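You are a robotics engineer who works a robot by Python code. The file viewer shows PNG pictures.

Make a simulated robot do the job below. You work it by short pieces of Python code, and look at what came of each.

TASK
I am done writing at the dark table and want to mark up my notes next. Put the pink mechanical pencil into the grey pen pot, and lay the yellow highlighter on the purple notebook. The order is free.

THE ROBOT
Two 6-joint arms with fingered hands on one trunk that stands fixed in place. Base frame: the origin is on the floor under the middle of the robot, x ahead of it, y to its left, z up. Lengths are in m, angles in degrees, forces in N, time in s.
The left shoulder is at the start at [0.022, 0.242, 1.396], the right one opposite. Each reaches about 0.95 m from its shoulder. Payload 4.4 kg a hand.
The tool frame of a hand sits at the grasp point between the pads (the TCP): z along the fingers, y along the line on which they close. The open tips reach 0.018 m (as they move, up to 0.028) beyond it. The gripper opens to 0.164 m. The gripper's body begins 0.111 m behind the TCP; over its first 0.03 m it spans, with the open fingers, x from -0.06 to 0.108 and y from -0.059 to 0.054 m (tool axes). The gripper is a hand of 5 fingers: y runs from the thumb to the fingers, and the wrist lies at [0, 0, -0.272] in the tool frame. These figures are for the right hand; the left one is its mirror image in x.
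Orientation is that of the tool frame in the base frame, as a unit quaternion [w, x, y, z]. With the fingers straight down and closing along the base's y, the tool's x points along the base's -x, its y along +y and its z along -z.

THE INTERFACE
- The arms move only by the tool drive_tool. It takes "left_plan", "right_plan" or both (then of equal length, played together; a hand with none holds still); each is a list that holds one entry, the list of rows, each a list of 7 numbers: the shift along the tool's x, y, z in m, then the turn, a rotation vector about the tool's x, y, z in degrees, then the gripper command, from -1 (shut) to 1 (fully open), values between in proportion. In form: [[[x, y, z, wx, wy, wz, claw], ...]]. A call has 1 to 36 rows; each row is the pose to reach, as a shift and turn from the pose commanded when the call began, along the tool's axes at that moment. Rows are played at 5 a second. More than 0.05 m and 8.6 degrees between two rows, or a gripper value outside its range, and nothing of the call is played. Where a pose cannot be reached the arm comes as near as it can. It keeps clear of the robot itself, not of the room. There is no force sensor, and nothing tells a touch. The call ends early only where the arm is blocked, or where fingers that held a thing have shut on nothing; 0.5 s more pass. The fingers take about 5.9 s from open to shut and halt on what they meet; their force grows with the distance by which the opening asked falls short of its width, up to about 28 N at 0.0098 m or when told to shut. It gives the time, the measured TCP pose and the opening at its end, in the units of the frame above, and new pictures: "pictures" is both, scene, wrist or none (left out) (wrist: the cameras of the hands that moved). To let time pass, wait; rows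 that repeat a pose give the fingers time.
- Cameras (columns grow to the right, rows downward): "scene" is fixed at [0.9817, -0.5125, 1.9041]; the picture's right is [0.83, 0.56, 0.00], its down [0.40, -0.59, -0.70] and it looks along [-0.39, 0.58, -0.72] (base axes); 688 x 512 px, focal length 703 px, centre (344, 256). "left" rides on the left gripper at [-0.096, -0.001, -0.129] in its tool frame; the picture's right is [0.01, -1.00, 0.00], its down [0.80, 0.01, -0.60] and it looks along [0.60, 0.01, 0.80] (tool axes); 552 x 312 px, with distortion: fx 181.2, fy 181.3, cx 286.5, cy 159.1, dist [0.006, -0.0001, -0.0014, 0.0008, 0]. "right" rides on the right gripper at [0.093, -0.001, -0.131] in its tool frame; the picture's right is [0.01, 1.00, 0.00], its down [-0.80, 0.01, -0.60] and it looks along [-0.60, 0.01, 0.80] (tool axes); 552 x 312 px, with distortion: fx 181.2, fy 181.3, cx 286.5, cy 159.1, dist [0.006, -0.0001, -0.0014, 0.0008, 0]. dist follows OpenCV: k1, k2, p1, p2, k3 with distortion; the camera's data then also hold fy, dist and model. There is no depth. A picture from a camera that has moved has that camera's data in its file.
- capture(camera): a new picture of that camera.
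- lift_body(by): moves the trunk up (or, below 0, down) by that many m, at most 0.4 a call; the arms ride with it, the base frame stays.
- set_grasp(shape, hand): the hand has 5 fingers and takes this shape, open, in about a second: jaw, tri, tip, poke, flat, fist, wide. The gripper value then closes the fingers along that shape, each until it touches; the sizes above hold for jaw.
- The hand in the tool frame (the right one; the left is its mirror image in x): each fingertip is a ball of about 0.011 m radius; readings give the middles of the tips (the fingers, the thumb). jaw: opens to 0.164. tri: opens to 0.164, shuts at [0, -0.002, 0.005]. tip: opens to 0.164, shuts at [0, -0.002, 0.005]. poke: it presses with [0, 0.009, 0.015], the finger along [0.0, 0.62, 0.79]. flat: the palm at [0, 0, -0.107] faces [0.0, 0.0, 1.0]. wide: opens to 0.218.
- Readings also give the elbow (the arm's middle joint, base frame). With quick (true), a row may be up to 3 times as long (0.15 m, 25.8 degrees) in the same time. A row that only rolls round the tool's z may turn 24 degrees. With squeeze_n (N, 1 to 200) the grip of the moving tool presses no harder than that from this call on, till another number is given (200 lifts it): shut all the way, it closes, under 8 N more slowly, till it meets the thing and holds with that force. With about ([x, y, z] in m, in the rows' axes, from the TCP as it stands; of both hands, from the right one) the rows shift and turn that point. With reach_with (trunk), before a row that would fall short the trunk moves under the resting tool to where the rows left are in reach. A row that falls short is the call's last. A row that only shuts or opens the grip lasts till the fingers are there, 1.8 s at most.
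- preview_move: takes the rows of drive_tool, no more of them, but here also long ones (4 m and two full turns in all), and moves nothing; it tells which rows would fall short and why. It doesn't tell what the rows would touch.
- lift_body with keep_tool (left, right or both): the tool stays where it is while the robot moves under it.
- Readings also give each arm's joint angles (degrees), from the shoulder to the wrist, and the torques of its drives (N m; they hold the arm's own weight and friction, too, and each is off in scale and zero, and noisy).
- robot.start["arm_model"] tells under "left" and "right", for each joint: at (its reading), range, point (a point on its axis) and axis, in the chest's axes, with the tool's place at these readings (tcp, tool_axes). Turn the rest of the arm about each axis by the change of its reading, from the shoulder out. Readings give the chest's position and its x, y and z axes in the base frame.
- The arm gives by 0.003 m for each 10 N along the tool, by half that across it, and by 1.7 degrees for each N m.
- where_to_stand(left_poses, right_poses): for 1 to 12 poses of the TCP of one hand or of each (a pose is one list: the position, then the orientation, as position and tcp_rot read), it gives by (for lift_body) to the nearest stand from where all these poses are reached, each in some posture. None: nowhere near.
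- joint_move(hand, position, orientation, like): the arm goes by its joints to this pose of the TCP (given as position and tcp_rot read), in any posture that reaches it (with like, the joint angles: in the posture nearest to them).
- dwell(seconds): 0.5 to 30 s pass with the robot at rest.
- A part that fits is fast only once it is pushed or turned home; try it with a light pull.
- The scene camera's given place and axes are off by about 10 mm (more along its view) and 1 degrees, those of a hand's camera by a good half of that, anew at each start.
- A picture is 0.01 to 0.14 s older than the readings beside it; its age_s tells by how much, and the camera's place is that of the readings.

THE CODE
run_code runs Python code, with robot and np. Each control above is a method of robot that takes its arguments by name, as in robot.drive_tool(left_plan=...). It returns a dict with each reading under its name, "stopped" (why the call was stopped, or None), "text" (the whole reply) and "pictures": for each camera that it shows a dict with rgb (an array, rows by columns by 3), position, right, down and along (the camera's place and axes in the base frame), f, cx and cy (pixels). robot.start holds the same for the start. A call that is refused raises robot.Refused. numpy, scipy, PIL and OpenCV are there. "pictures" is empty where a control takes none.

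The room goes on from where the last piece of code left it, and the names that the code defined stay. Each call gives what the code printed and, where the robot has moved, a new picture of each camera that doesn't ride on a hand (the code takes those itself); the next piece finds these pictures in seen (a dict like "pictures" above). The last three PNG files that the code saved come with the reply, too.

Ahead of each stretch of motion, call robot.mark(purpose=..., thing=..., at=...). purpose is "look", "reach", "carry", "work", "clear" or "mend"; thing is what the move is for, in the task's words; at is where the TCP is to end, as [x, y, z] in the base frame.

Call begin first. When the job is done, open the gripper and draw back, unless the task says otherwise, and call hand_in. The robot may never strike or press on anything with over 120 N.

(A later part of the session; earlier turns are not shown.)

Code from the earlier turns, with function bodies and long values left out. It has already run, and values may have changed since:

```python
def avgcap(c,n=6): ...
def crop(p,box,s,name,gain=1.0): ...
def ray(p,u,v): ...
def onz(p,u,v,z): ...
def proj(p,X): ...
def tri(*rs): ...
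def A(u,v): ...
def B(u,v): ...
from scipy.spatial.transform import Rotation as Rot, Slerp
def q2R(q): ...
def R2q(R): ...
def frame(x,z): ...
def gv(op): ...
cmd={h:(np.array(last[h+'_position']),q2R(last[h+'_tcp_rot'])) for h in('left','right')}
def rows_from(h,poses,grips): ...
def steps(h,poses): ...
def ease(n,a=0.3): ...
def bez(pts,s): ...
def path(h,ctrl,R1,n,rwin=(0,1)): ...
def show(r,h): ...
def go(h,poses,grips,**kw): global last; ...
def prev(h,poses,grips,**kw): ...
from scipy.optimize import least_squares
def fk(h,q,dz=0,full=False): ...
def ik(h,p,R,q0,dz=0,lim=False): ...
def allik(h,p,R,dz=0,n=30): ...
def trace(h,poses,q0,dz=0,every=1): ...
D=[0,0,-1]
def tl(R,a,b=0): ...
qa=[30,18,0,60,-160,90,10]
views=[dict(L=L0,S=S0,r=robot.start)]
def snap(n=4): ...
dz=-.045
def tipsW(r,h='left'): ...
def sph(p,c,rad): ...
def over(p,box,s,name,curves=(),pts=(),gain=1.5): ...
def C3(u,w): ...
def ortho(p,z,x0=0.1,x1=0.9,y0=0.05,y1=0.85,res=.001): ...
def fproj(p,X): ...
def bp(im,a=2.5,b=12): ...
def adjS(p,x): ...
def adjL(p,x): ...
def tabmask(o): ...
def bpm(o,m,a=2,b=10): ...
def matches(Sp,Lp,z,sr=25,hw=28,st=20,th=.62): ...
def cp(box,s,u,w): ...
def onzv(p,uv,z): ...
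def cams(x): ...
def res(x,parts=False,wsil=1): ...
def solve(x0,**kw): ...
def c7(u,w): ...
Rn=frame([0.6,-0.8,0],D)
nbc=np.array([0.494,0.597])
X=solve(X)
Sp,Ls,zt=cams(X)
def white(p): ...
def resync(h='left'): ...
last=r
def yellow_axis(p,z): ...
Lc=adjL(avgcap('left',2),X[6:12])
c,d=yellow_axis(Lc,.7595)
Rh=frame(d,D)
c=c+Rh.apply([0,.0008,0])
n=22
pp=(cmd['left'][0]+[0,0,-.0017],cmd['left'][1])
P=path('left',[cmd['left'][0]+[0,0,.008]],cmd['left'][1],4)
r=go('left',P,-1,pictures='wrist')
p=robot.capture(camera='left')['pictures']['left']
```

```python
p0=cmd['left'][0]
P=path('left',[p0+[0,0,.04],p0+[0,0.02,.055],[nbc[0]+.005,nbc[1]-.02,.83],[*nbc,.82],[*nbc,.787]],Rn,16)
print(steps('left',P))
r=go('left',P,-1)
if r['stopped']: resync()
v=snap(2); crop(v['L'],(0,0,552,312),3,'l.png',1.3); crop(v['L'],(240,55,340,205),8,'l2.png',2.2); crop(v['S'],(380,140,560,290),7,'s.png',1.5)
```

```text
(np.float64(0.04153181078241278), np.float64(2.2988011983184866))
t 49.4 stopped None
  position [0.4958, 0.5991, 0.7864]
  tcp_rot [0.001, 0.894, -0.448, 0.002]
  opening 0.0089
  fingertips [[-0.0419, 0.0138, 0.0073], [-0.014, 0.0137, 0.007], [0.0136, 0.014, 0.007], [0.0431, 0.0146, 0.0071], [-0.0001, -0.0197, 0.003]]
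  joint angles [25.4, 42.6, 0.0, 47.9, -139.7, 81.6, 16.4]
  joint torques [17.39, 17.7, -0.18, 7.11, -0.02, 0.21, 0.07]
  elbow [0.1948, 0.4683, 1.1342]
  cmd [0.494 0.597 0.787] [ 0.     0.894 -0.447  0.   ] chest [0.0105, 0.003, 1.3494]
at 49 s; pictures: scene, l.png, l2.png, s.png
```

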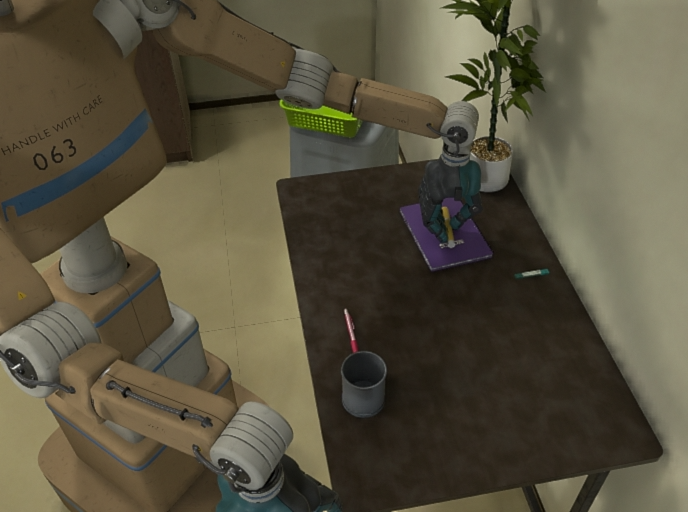

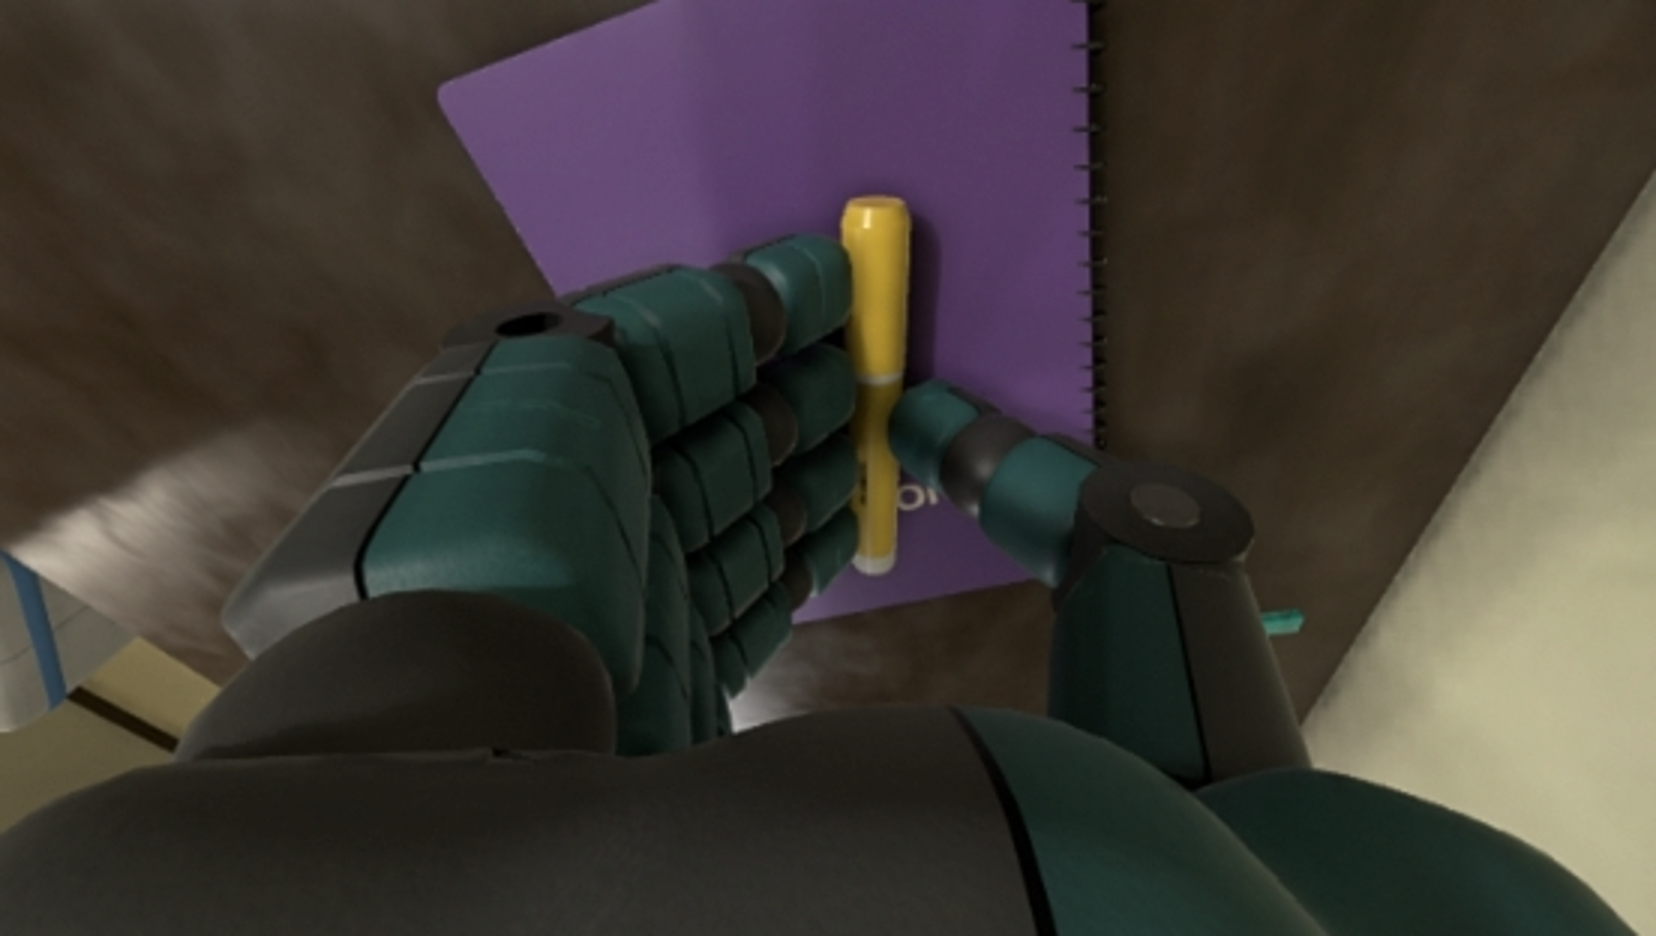

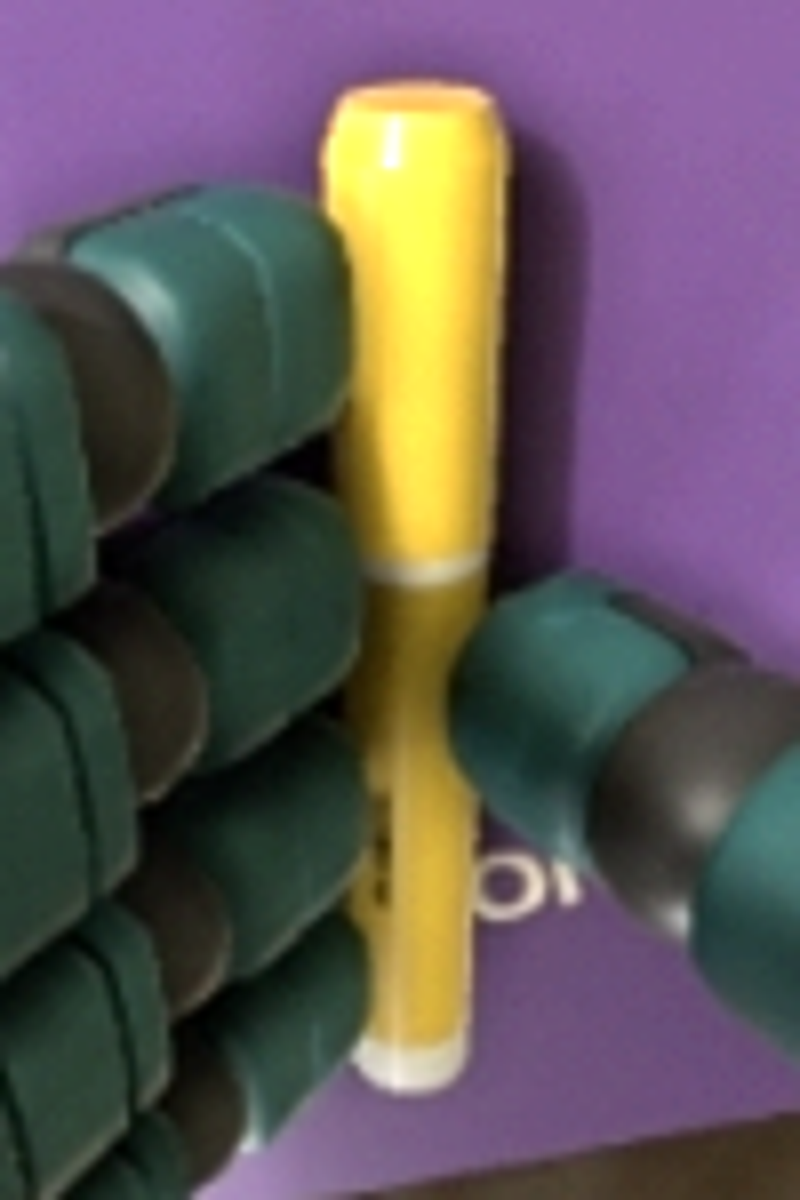

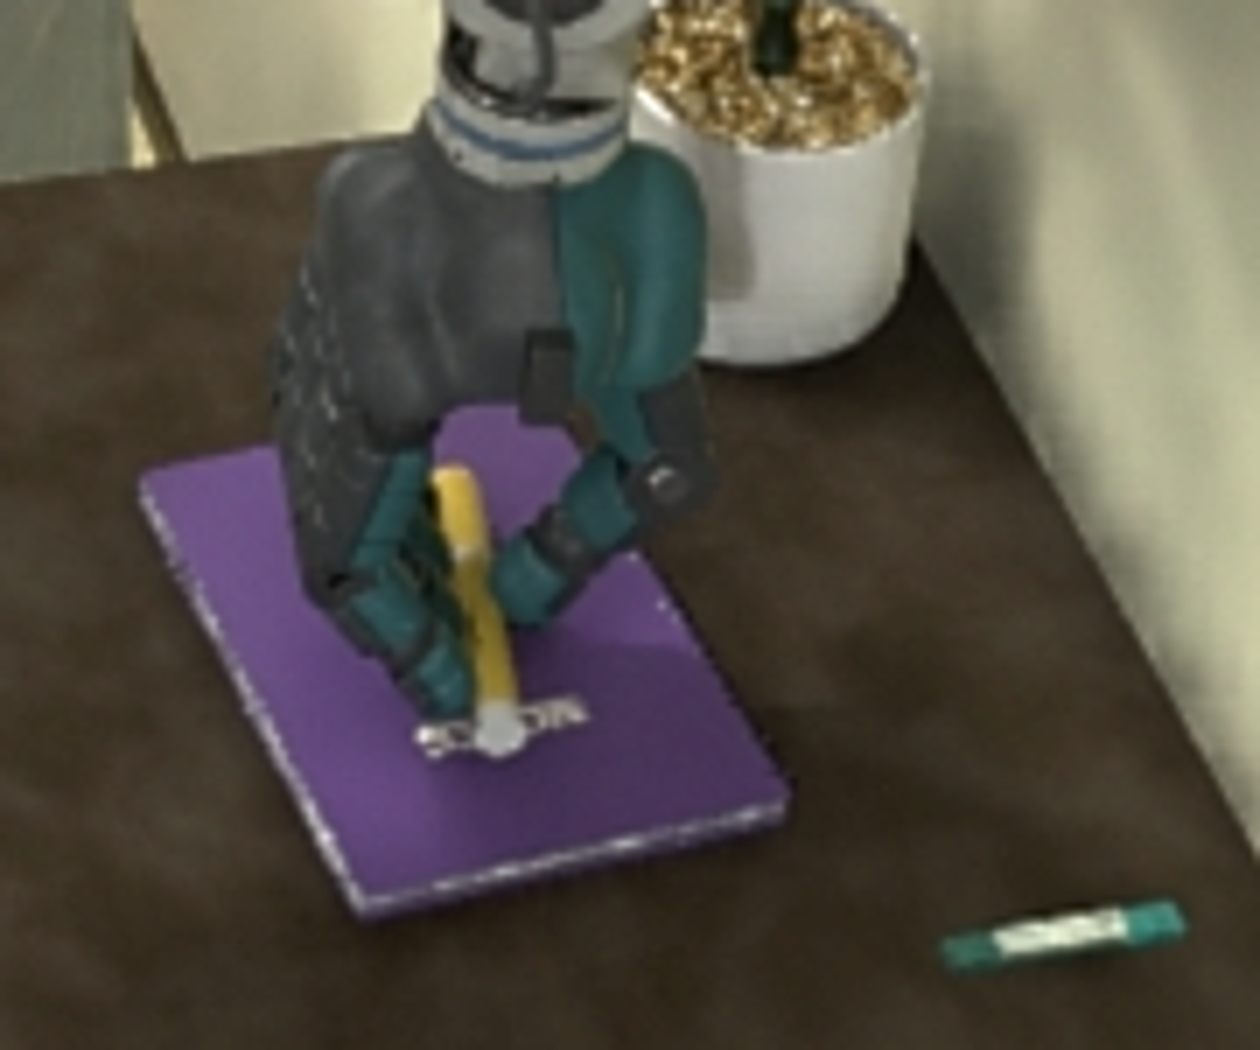

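```python
Lc=adjL(v['L'],X[6:12])
t_,e_=tri(ray(Sp,*B(140,475)),ray(Lc,*C3(436,88)),ray(Ls[0],*cp((140,0),4,361,326))); th=t_[2]-zt; print(t_,e_,th)
th=float(np.clip(th,.010,.014))
dzz=0.770+th-0.0005-last['left_position'][2]
P=path('left',[cmd['left'][0]+[0,0,dzz]],Rn,3)
r=go('left',P,-1)
robot.mark(purpose='clear',thing='yellow highlighter',at=[0.494,0.597,0.84])
r=go('left',[cmd['left']]*2,[gv(.016),gv(.032)])
if r['stopped']: resync()
p=robot.capture(camera='left')['pictures']['left']; crop(p,(240,55,340,205),8,'l2.png',2.0)
```

```text
[0.3654 0.6073 0.7614] [np.float64(0.000797419512068728), np.float64(0.001742212584033659), np.float64(0.001151610005416217)] 0.010800822558814427
t 50.4 stopped None
  position [0.4949, 0.5981, 0.7836]
  tcp_rot [0.0, 0.893, -0.45, 0.0]
  opening 0.0097
  fingertips [[-0.0429, 0.0138, 0.0059], [-0.0139, 0.0143, 0.0058], [0.014, 0.0141, 0.0071], [0.0431, 0.0137, 0.0062], [-0.0001, -0.0197, 0.003]]
  joint angles [25.6, 42.3, 0.0, 47.0, -140.0, 81.0, 16.0]
  joint torques [15.69, 15.8, -0.09, 6.0, 0.02, -0.18, 0.06]
  elbow [0.1947, 0.4674, 1.1309]
  cmd [0.494  0.597  0.7809] [-0.     0.894 -0.447 -0.   ] chest [0.0108, 0.002, 1.3493]
t 52.7 stopped None
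  position [0.4957, 0.5997, 0.7824]
  tcp_rot [0.0, 0.893, -0.45, 0.0]
  opening 0.0296
  fingertips [[-0.0439, 0.0252, 0.0059], [-0.0146, 0.0248, 0.0062], [0.0135, 0.0247, 0.0058], [0.0429, 0.0253, 0.0058], [0.0002, -0.0251, 0.0014]]
  joint angles [25.7, 42.2, 0.0, 46.9, -140.1, 80.9, 16.0]
  joint torques [16.1, 14.89, -0.08, 5.43, 0.22, 0.52, 0.02]
  elbow [0.1944, 0.466, 1.1297]
  cmd [0.494  0.597  0.7809] [-0.     0.894 -0.447 -0.   ] chest [0.0119, 0.0016, 1.3497]
at 53 s; pictures: scene, l2.png
```

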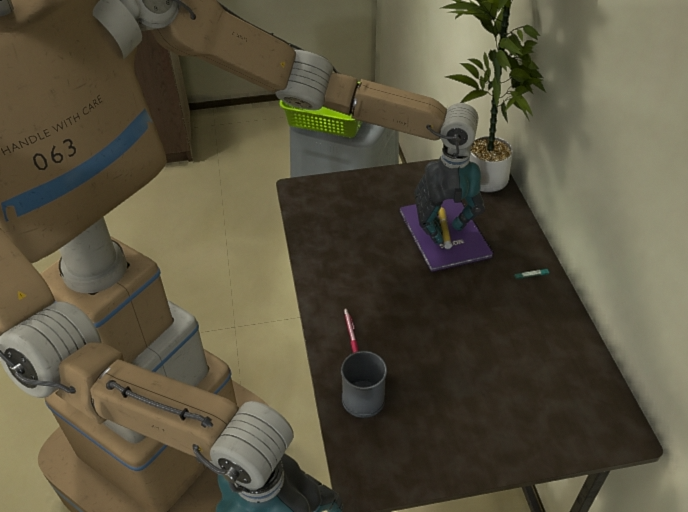

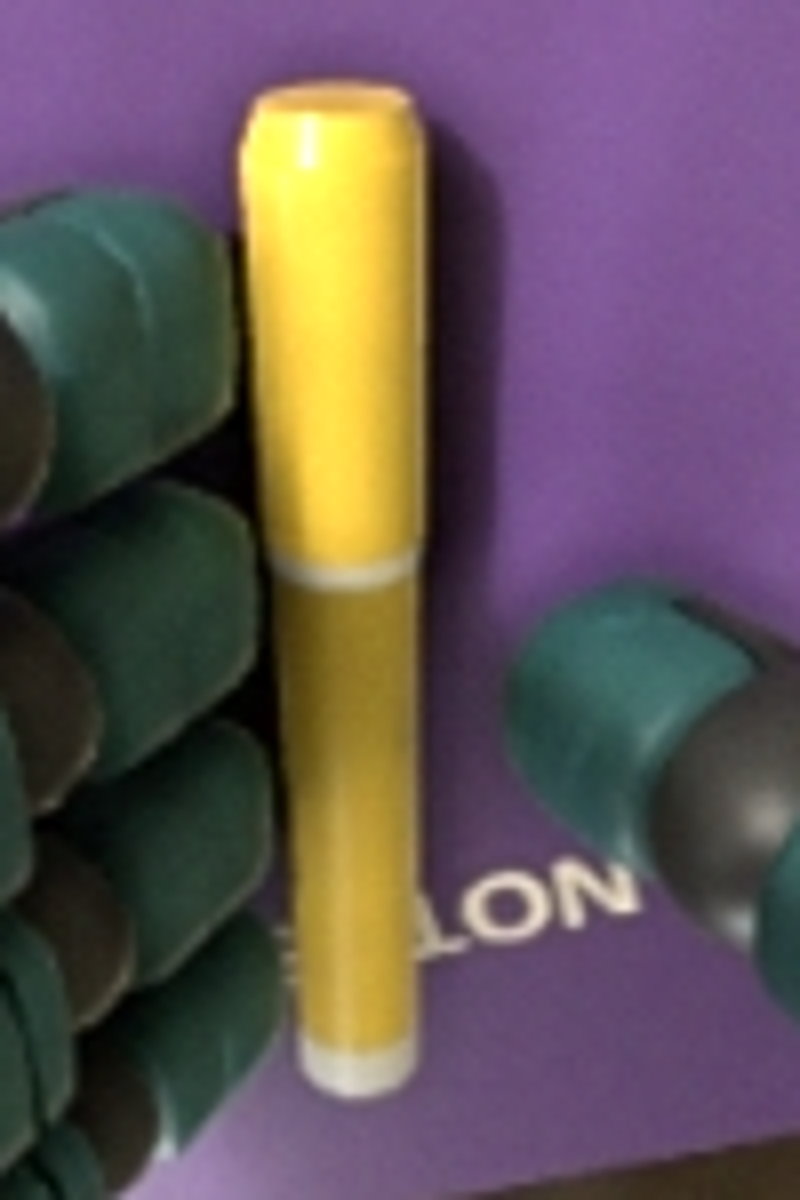

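```python
p0=cmd['left'][0]; yv=Rn.apply([0,1,0])
P=path('left',[p0+[0,0,.02]+yv*.002,p0+[0,0,.05]+yv*.002],Rn,6)
r=go('left',P,[gv(.032),gv(.038)]+[gv(.042)]*4)
v=snap(2); crop(v['S'],(380,140,560,290),7,'s.png',1.5); crop(v['L'],(0,0,552,312),2,'l.png',1.3)
q=np.array(r['left_joint angles']); Pm,Qm=fk('left',q,dz); print(Pm-r['left_position'],np.degrees((Rot.from_matrix(Qm)*q2R(r['left_tcp_rot']).inv()).as_rotvec()))
# pencil from all views that saw it
print('button',onz(Sp,*A(203,308),zt+.005),'grip start',onz(Sp,*A(268,563),zt+.005),'vis',onz(Sp,*A(286,655),zt+.005))
print([ (i,vv['r']['time_s']) for i,vv in enumerate(views)])
Lo=adjL(views[7]['L'],X[6:12]); print('tip',onz(Lo,*C3(767,667),zt+.005),'grip',onz(Lo,*C3(690,613),zt+.005),onz(Lo,*C3(735,646),zt+.005))
```

```text
t 54.3 stopped None
  position [0.4924, 0.5967, 0.8304]
  tcp_rot [0.0, 0.893, -0.449, 0.001]
  opening 0.0422
  fingertips [[-0.0434, 0.0331, 0.0065], [-0.0139, 0.0333, 0.0053], [0.0143, 0.0331, 0.0063], [0.0437, 0.0322, 0.0063], [-0.0001, -0.0349, 0.0037]]
  joint angles [22.6, 46.0, 0.0, 58.0, -136.7, 88.0, 20.8]
  joint torques [17.92, 17.86, -0.11, 6.35, 0.08, 0.21, -0.01]
  elbow [0.1756, 0.4851, 1.1374]
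  cmd [0.4924 0.5958 0.8309] [ 0.     0.894 -0.447  0.   ] chest [0.0119, 0.0019, 1.3496]
[0.0003 0.0013 0.0027] [ 0.1238 -0.4989  0.1223]
button [0.4308 0.2775 0.7556] grip start [0.4917 0.2171 0.7556] vis [0.5114 0.1958 0.7556]
[(0, 0.0), (1, 2.1), (2, 6.7), (3, 8.3), (4, 9.4), (5, 12.6), (6, 15.5), (7, 32.9), (8, 49.4), (9, 54.3)]
tip [0.5319 0.1769 0.7556] grip [0.4943 0.2124 0.7556] [0.5154 0.1914 0.7556]
at 54 s; pictures: scene, s.png, l.png
```

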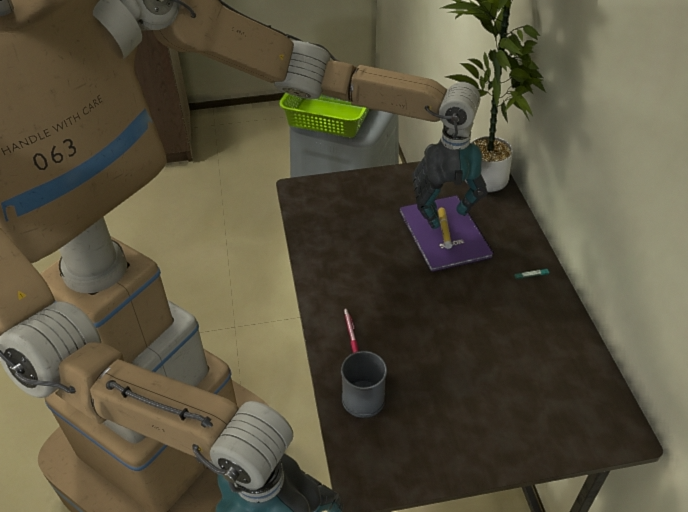

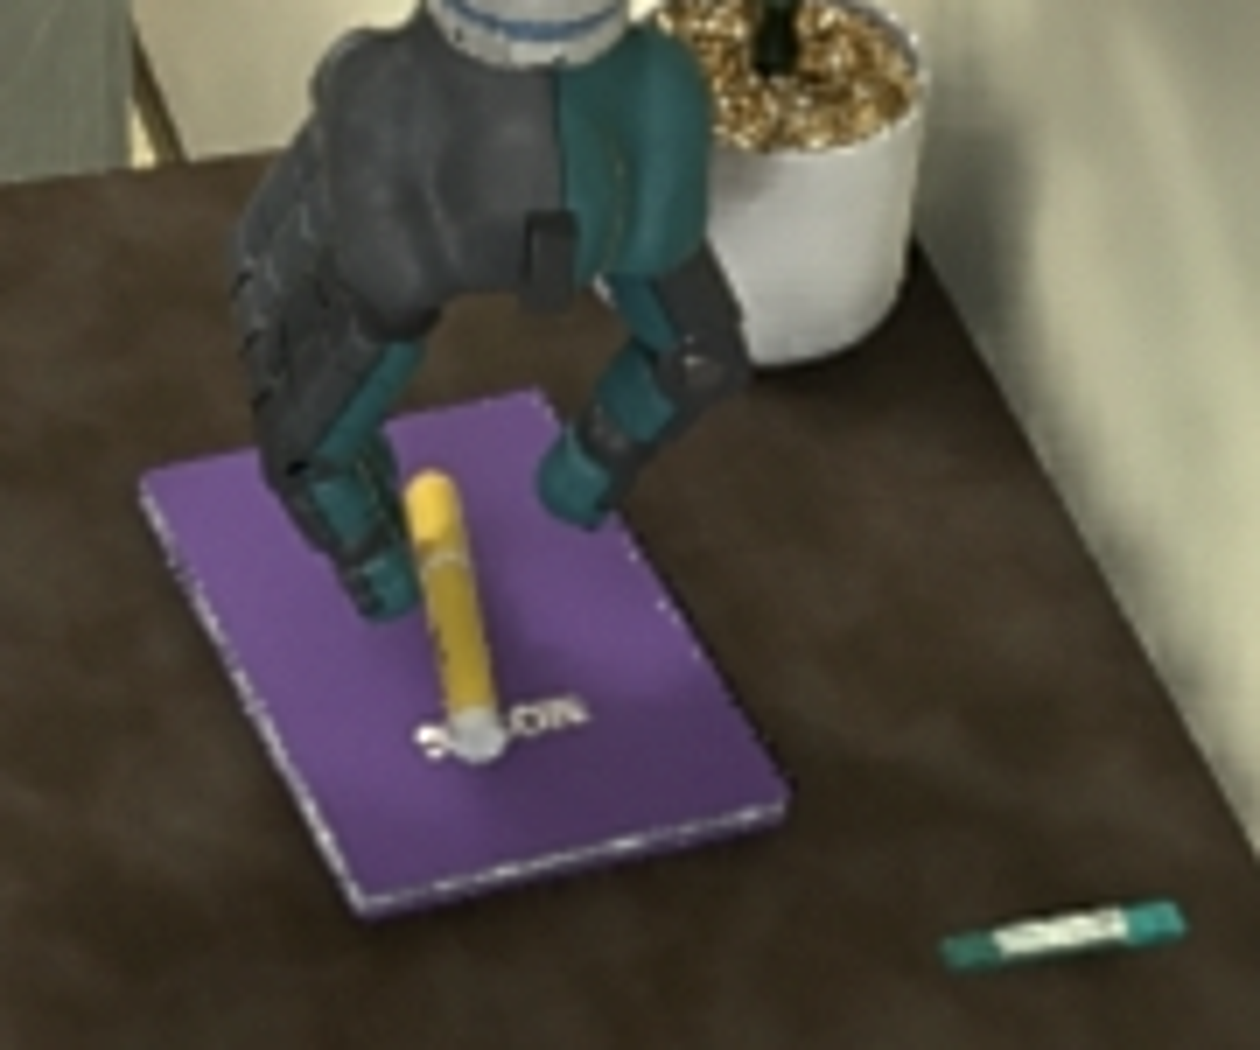

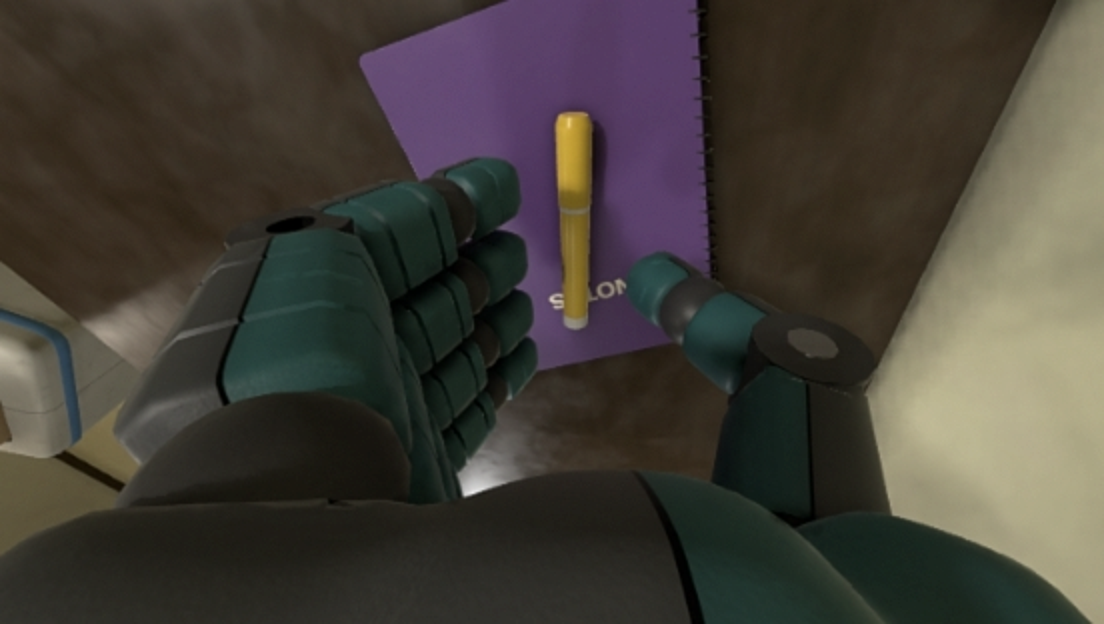

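```python
pb=np.array([0.4308,0.2775,0]); pdv=np.array([0.704,-0.710,0]); potc=np.array([0.583,0.114])
Rp=frame(pdv,D); ph=pb+pdv*0.088+[0,0,.815]
print('A at grasp',np.round(ik('left',pb+pdv*.101+[0,0,.77],Rp,qa,dz)[0]))
qA,_=ik('left',cmd['left'][0],cmd['left'][1],last['left_joint angles'],dz)
qB,_=ik('left',ph,Rp,[17,5,0,75,5,-91,-132],dz); print(qA,qB)
def solve_arm(p,w,q0):
    def f(x): return fk('left',[x[0],x[1],0,x[2],*w],dz)[0]-p
    s=least_squares(f,[q0[0],q0[1],q0[3]],method='lm'); return np.array([s.x[0],s.x[1],0,s.x[2],*w]),np.linalg.norm(s.fun)
ctrl=[cmd['left'][0],[0.50,0.58,0.90],[0.58,0.46,0.95],[0.55,0.36,0.92],ph+[-.03,.04,.05],ph]
ss=np.linspace(0,1,201); Q=[]; q=qA
for s in ss:
    q,e=solve_arm(bez(ctrl,s),qA[4:]+(qB[4:]-qA[4:])*s,q); Q.append(q); assert e<1e-5
Q=np.array(Q); F=[fk('left',q,dz,True) for q in Q]
ang=np.r_[0,np.cumsum([np.degrees(Rot.from_matrix(a[1].T@b[1]).magnitude()) for a,b in zip(F,F[1:])])]; print('turn',ang[-1])
hp=np.array([[x,y,z] for x in(-.057,0,.057) for y,z in[(.045,.018),(.075,-.06),(.059,-.12),(-.059,-.12),(.059,-.17),(-.059,-.17)]]+[[0,-.05,.018],[0,-.085,-.06],[-.115,.025,-.11],[-.115,-.025,-.11],[-.115,0,-.15]])
def clear(P_,Rm):
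    W=hp@Rm.T+P_; dr=np.linalg.norm(W[:,:2]-potc,axis=1)-.041; dzp=W[:,2]-.852
    return W[:,2].min(),np.hypot(np.maximum(dr,0),np.maximum(dzp,0)).min(),np.linalg.norm(W[:,:2]-[.487,.84],axis=1).min()
for i in range(0,201,14): print(np.round(Q[i]),F[i][0],'elbow',np.round(F[i][2][3],2),np.round(clear(F[i][0],F[i][1]),3))
def flip_rows(n,a):
    si=np.interp(ease(n,a)*ang[-1],ang,ss); out=[];j6=[]
    for s in si:
        q=np.array([np.interp(s,ss,Q[:,k]) for k in range(7)]); P_,Rm=fk('left',q,dz); out.append((P_,Rot.from_matrix(Rm))); j6.append(q[5])
    out[-1]=(ph,Rp); return out,np.array(j6)
PF,j6=flip_rows(33,.12); print(np.round(j6,1)); prev('left',PF,gv(.036))
```

```text
A at grasp [  20.    0.    0.   80. -179.   99.   51.]
[  23.0608   45.5452    0.       57.3355 -137.2935   88.3693   20.8018] [  18.9481    1.626     0.       89.1444    2.5315 -107.1014 -129.4948]
turn 250.97412824082747
[  23.   46.    0.   57. -137.   88.   21.] [0.4924 0.5958 0.8309] elbow [0.19 0.49 1.13] [0.813 0.369 0.144]
[   8.   52.    0.   78. -128.   75.   10.] [0.498  0.5856 0.854 ] elbow [0.1  0.52 1.13] [0.821 0.376 0.141]
[   1.   56.    0.   85. -118.   61.   -0.] [0.5074 0.5675 0.8741] elbow [0.06 0.54 1.15] [0.832 0.363 0.149]
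[  -5.   57.    0.   88. -108.   47.  -11.] [0.5177 0.5434 0.8905] elbow [0.03 0.54 1.15] [0.841 0.34  0.166]
[-10.  55.   0.  91. -98.  34. -21.] [0.5268 0.5151 0.9026] elbow [0.   0.53 1.14] [0.847 0.308 0.188]
[-14.  48.   0.  93. -88.  20. -32.] [0.5332 0.4838 0.9103] elbow [-0.02  0.51  1.11] [0.849 0.269 0.22 ]
[-16.  35.   0.  96. -79.   6. -42.] [0.536  0.4508 0.9134] elbow [-0.04  0.45  1.06] [0.837 0.231 0.272]
[-17.  18.   0.  99. -69.  -7. -53.] [0.5348 0.4169 0.9121] elbow [-0.05  0.35  1.02] [0.826 0.188 0.349]
[-16.   2.   0. 104. -59. -21. -63.] [0.5298 0.383  0.9068] elbow [-0.04  0.25  1.  ] [0.823 0.149 0.414]
[-14.  -9.   0. 108. -49. -35. -74.] [0.5216 0.3497 0.8978] elbow [-0.02  0.19  1.  ] [0.825 0.13  0.441]
[-11. -14.   0. 112. -39. -48. -84.] [0.5114 0.3179 0.8857] elbow [-0.01  0.16  1.  ] [0.817 0.111 0.47 ]
[ -9. -14.   0. 115. -30. -62. -95.] [0.5008 0.2881 0.8712] elbow [0.01 0.16 1.  ] [0.808 0.097 0.493]
[  -5.  -11.    0.  115.  -20.  -76. -105.] [0.492  0.2611 0.855 ] elbow [0.03 0.18 1.  ] [0.799 0.062 0.51 ]
[   2.   -5.    0.  110.  -10.  -90. -116.] [0.4875 0.2378 0.8377] elbow [0.07 0.21 1.  ] [0.793 0.042 0.53 ]
[  14.    0.    0.   97.   -0. -103. -126.] [0.4902 0.2193 0.82  ] elbow [0.14 0.24 1.01] [0.794 0.043 0.534]
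[  88.    86.7   84.1   79.7   73.7   66.9   59.1   50.4   41.1   31.9
   23.6   16.4   10.1    4.4   -1.    -6.2  -11.5  -17.   -23.1  -30.1
  -38.3  -47.9  -57.8  -66.6  -74.3  -81.1  -87.2  -92.9  -98.1 -102.4
 -105.1 -106.6 -107.1]
steps (np.float64(0.025304787701455774), np.float64(8.642602504312322))
left hand would fall short: row 21, 22, 23, 24, 25, 26, 27, 28, 29 (row 21: the arm would meet the robot's body; short by 0.009 m and 3.0 degrees; another posture of the arm reaches the last pose; with reach_with the robot looks for a place from which the rows are in reach)
left fingertips at the last pose, as now bent (base frame): [[0.439, 0.223, 0.809], [0.46, 0.202, 0.809], [0.479, 0.182, 0.809], [0.5, 0.162, 0.809], [0.518, 0.24, 0.811]]
at 54 s; pictures: scene
```

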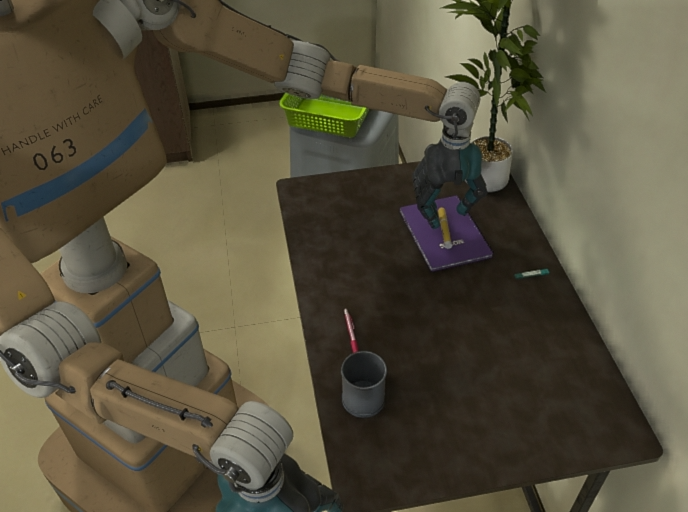

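```python
def mk(b1,b2,b4,k):
    global Q,F,ang
    Q=[]
    for s in ss:
        q=qA+(qB-qA)*s; w=np.sin(np.pi*s); sm=s-k*np.sin(2*np.pi*s)/(2*np.pi)
        q[4]=qA[4]+(qB[4]-qA[4])*sm; q[6]=qA[6]+(qB[6]-qA[6])*sm
        q[0]+=b1*w; q[1]+=b2*w; q[3]+=b4*w; Q.append(q)
    Q=np.array(Q); F=[fk('left',q,dz,True) for q in Q]
    ang=np.r_[0,np.cumsum([np.degrees(Rot.from_matrix(a[1].T@b[1]).magnitude()) for a,b in zip(F,F[1:])])]; print('turn',ang[-1])
    for i in range(0,201,14): print(np.round(Q[i]),F[i][0],'elbow',np.round(F[i][2][3],2),np.round(clear(F[i][0],F[i][1]),3),'wall',round(1.0-F[i][0][:2]@[.715,.70],2))
mk(-32,-2,24,.6)
PF,j6=flip_rows(33,.12); print(np.round(j6,1)); prev('left',PF,gv(.036))
```

```text
turn 208.66288319869628
[  23.   46.    0.   57. -137.   88.   21.] [0.4924 0.5958 0.8309] elbow [0.19 0.49 1.13] [0.813 0.369 0.144] wall 0.23
[  16.   42.    0.   65. -133.   75.   16.] [0.5201 0.5477 0.7923] elbow [0.15 0.48 1.1 ] [0.759 0.327 0.176] wall 0.24
[   9.   39.    0.   72. -128.   61.   11.] [0.542  0.4904 0.7776] elbow [0.11 0.46 1.08] [0.73  0.267 0.221] wall 0.27
[   3.   35.    0.   79. -121.   47.    3.] [0.5596 0.4332 0.7905] elbow [0.07 0.45 1.06] [0.73  0.208 0.269] wall 0.3
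[  -3.   32.    0.   85. -111.   34.   -7.] [0.5736 0.3903 0.829 ] elbow [0.04 0.43 1.04] [0.76  0.163 0.309] wall 0.32
[ -7.  28.   0.  90. -99.  20. -20.] [0.5828 0.3753 0.8815] elbow [0.01 0.41 1.03] [0.81  0.148 0.331] wall 0.32
[-10.  25.   0.  94. -85.   6. -35.] [0.5847 0.3923 0.928 ] elbow [-0.01  0.39  1.03] [0.843 0.174 0.33 ] wall 0.31
[-11.  22.   0.  97. -70.  -7. -52.] [0.5779 0.4302 0.9484] elbow [-0.01  0.38  1.02] [0.859 0.198 0.321] wall 0.29
[-11.  19.   0.  99. -54. -21. -69.] [0.5645 0.4663 0.9338] elbow [-0.01  0.36  1.01] [0.849 0.218 0.322] wall 0.27
[ -9.  16.   0.  99. -39. -35. -84.] [0.5496 0.4791 0.8925] elbow [-0.    0.34  1.01] [0.821 0.22  0.329] wall 0.27
[ -6.  13.   0.  99. -27. -48. -98.] [0.5373 0.46   0.8431] elbow [0.02 0.33 1.  ] [0.776 0.199 0.343] wall 0.29
[  -1.   10.    0.   98.  -16.  -62. -109.] [0.5285 0.4143 0.8035] elbow [0.05 0.31 1.  ] [0.745 0.159 0.385] wall 0.33
[   4.    8.    0.   96.   -9.  -76. -118.] [0.521  0.3543 0.7833] elbow [0.08 0.29 1.  ] [0.736 0.11  0.435] wall 0.38
[  10.    5.    0.   93.   -3.  -90. -124.] [0.5117 0.2911 0.7847] elbow [0.12 0.27 1.  ] [0.75  0.071 0.481] wall 0.43
[  17.    2.    0.   90.    1. -103. -128.] [0.4978 0.2311 0.8058] elbow [0.16 0.25 1.02] [0.784 0.045 0.519] wall 0.48
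[  87.5   85.    80.8   74.8   68.2   61.7   55.3   49.    42.7   36.4
   30.1   23.7   17.1   10.3    3.3   -3.8  -11.1  -18.4  -25.6  -32.7
  -39.5  -46.2  -52.8  -59.3  -65.8  -72.4  -79.2  -86.   -93.   -99.2
 -103.6 -106.2 -107.1]
steps (np.float64(0.0328220255986389), np.float64(7.184712431532771))
every row is in reach
left fingertips at the last pose, as now bent (base frame): [[0.439, 0.223, 0.809], [0.46, 0.202, 0.809], [0.479, 0.182, 0.809], [0.5, 0.162, 0.809], [0.518, 0.24, 0.811]]
at 54 s; pictures: scene
```

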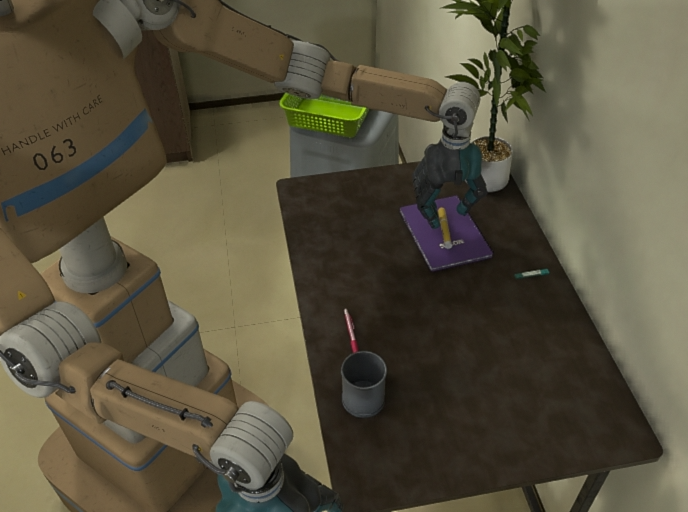

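```python
def mk2(k,ctrl,wy=.25):
    global Q,F,ang
    Q=[]; x=qA[[0,1,3]]
    for s in ss:
        q=qA+(qB-qA)*s; sm=s-k*np.sin(2*np.pi*s)/(2*np.pi)
        q[4]=qA[4]+(qB[4]-qA[4])*sm; q[6]=qA[6]+(qB[6]-qA[6])*sm; p=bez(ctrl,s); j2=q[1]
        def f(x):
            q[[0,1,3]]=x; return np.r_[(fk('left',q,dz)[0]-p)*[1,wy,1],(x[1]-j2)*.0012]
        x=least_squares(f,x,method='lm').x; q[[0,1,3]]=x; Q.append(q.copy())
    Q=np.array(Q); F=[fk('left',q,dz,True) for q in Q]
    ang=np.r_[0,np.cumsum([np.degrees(Rot.from_matrix(a[1].T@b[1]).magnitude()) for a,b in zip(F,F[1:])])]; print('turn',ang[-1])
    for i in list(range(0,201,14))+[200]: print(np.round(Q[i]),F[i][0],'elbow',np.round(F[i][2][3],2),np.round(clear(F[i][0],F[i][1]),3),'wall',round(1.0-F[i][0][:2]@[.715,.70],2))
mk2(.85,[cmd['left'][0],[0.55,0.50,0.89],[0.61,0.42,0.94],[0.60,0.40,0.93],[0.53,0.33,0.88],ph])
PF,j6=flip_rows(31,.12); print(np.round(j6,1)); prev('left',PF,gv(.036))
prev('left',PF+[(pb+pdv*.101+[0,0,.768],Rp)],gv(.036))
```

```text
turn 210.29534429400772
[  23.   46.    0.   57. -137.   88.   21.] [0.4924 0.5958 0.8309] elbow [0.19 0.49 1.13] [0.813 0.369 0.144] wall 0.23
[   8.   47.    0.   83. -136.   75.   19.] [0.5129 0.5581 0.8503] elbow [0.1  0.5  1.11] [0.816 0.344 0.175] wall 0.24
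[   1.   48.    0.   91. -132.   61.   15.] [0.5323 0.5213 0.8679] elbow [0.06 0.51 1.11] [0.823 0.307 0.201] wall 0.25
[  -3.   47.    0.   94. -126.   47.    9.] [0.5494 0.4865 0.8831] elbow [0.04 0.51 1.11] [0.829 0.269 0.225] wall 0.27
[  -6.   44.    0.   94. -117.   34.   -1.] [0.563  0.4563 0.8955] elbow [0.02 0.49 1.09] [0.833 0.235 0.247] wall 0.28
[  -9.   38.    0.   92. -104.   20.  -15.] [0.5722 0.4356 0.9051] elbow [0.   0.46 1.07] [0.838 0.212 0.269] wall 0.29
[-10.  29.   0.  92. -88.   6. -33.] [0.5769 0.4282 0.9112] elbow [-0.01  0.42  1.04] [0.831 0.205 0.294] wall 0.29
[-10.  20.   0.  93. -70.  -7. -52.] [0.5778 0.429  0.9129] elbow [-0.01  0.36  1.01] [0.827 0.185 0.328] wall 0.29
[ -9.  12.   0.  97. -52. -21. -71.] [0.5749 0.4248 0.9101] elbow [-0.    0.32  1.  ] [0.829 0.172 0.367] wall 0.29
[ -8.   8.   0. 103. -35. -35. -89.] [0.5678 0.4077 0.9032] elbow [0.01 0.29 0.99] [0.829 0.157 0.394] wall 0.31
[  -6.    6.    0.  108.  -21.  -48. -104.] [0.5569 0.3787 0.8927] elbow [0.02 0.28 0.99] [0.822 0.134 0.416] wall 0.34
[  -4.    6.    0.  111.  -11.  -62. -115.] [0.5431 0.3431 0.8789] elbow [0.03 0.28 0.99] [0.813 0.112 0.444] wall 0.37
[  -0.    5.    0.  111.   -4.  -76. -123.] [0.5276 0.3056 0.8622] elbow [0.06 0.28 0.99] [0.805 0.086 0.471] wall 0.41
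[   6.    4.    0.  107.    0.  -90. -127.] [0.5116 0.2674 0.8428] elbow [0.09 0.27 1.  ] [0.798 0.056 0.494] wall 0.45
[  15.    2.    0.   95.    2. -103. -129.] [0.4966 0.2272 0.8214] elbow [0.15 0.25 1.01] [0.795 0.044 0.52 ] wall 0.49
[  19.    2.    0.   89.    3. -107. -129.] [0.4928 0.215  0.815 ] elbow [0.17 0.25 1.02] [0.797 0.046 0.529] wall 0.5
[  88.    86.8   84.4   80.1   74.4   67.8   60.4   52.5   44.3   36.1
   28.2   20.8   13.8    7.3    0.8   -5.8  -13.   -21.3  -30.9  -40.8
  -49.9  -58.3  -66.4  -74.4  -82.1  -89.4  -96.  -101.4 -104.7 -106.5
 -107.1]
steps (np.float64(0.025691996049848044), np.float64(7.708273918996041))
every row is in reach
left fingertips at the last pose, as now bent (base frame): [[0.439, 0.223, 0.809], [0.46, 0.202, 0.809], [0.479, 0.182, 0.809], [0.5, 0.162, 0.809], [0.518, 0.24, 0.811]]
steps (np.float64(0.048764249240606516), np.float64(7.708273918996041))
every row is in reach
left fingertips at the last pose, as now bent (base frame): [[0.448, 0.214, 0.762], [0.469, 0.193, 0.762], [0.488, 0.173, 0.762], [0.509, 0.152, 0.762], [0.527, 0.231, 0.764]]
at 54 s; pictures: scene
```

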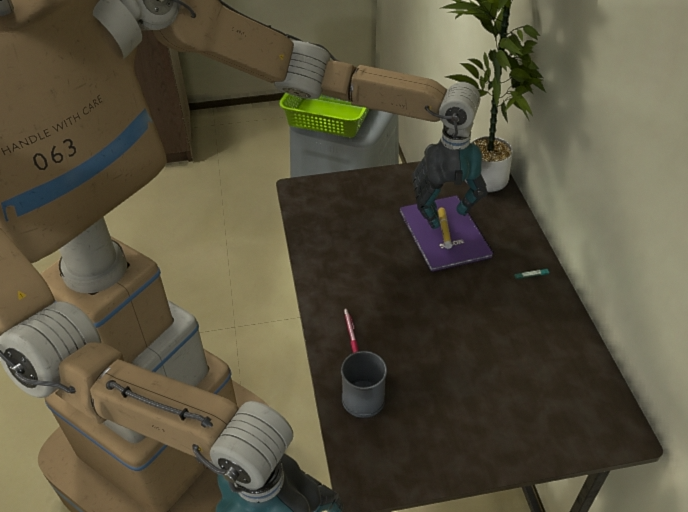

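```python
g=pb+pdv*.101
robot.mark(purpose='reach',thing='pink mechanical pencil',at=[float(g[0]),float(g[1]),0.770])
r=go('left',PF,[gv(.042)]*20+[gv(.034)]*11)
if r['stopped']: resync()
v=snap(4); crop(v['L'],(0,0,552,312),3,'l.png',1.3); crop(v['L'],(240,0,340,205),7,'l2.png',1.6); crop(v['S'],(290,240,450,430),6,'s.png',1.6)
```

```text
t 61.5 stopped None
  position [0.4923, 0.2155, 0.8146]
  tcp_rot [0.0, 0.923, -0.384, -0.004]
  opening 0.0348
  fingertips [[-0.0427, 0.0273, 0.0056], [-0.0132, 0.0284, 0.0055], [0.0141, 0.0283, 0.0066], [0.0432, 0.0282, 0.0062], [-0.0005, -0.031, 0.0035]]
  joint angles [19.1, 2.0, 0.0, 89.1, 2.9, -107.0, -129.4]
  joint torques [17.69, 1.43, 0.02, 9.22, 0.14, 0.02, 0.1]
  elbow [0.1666, 0.247, 1.0229]
  cmd [0.4928 0.215  0.815 ] [-0.     0.923 -0.385  0.   ] chest [0.0111, -0.0008, 1.3492]
at 62 s; pictures: scene, l.png, l2.png, s.png
```

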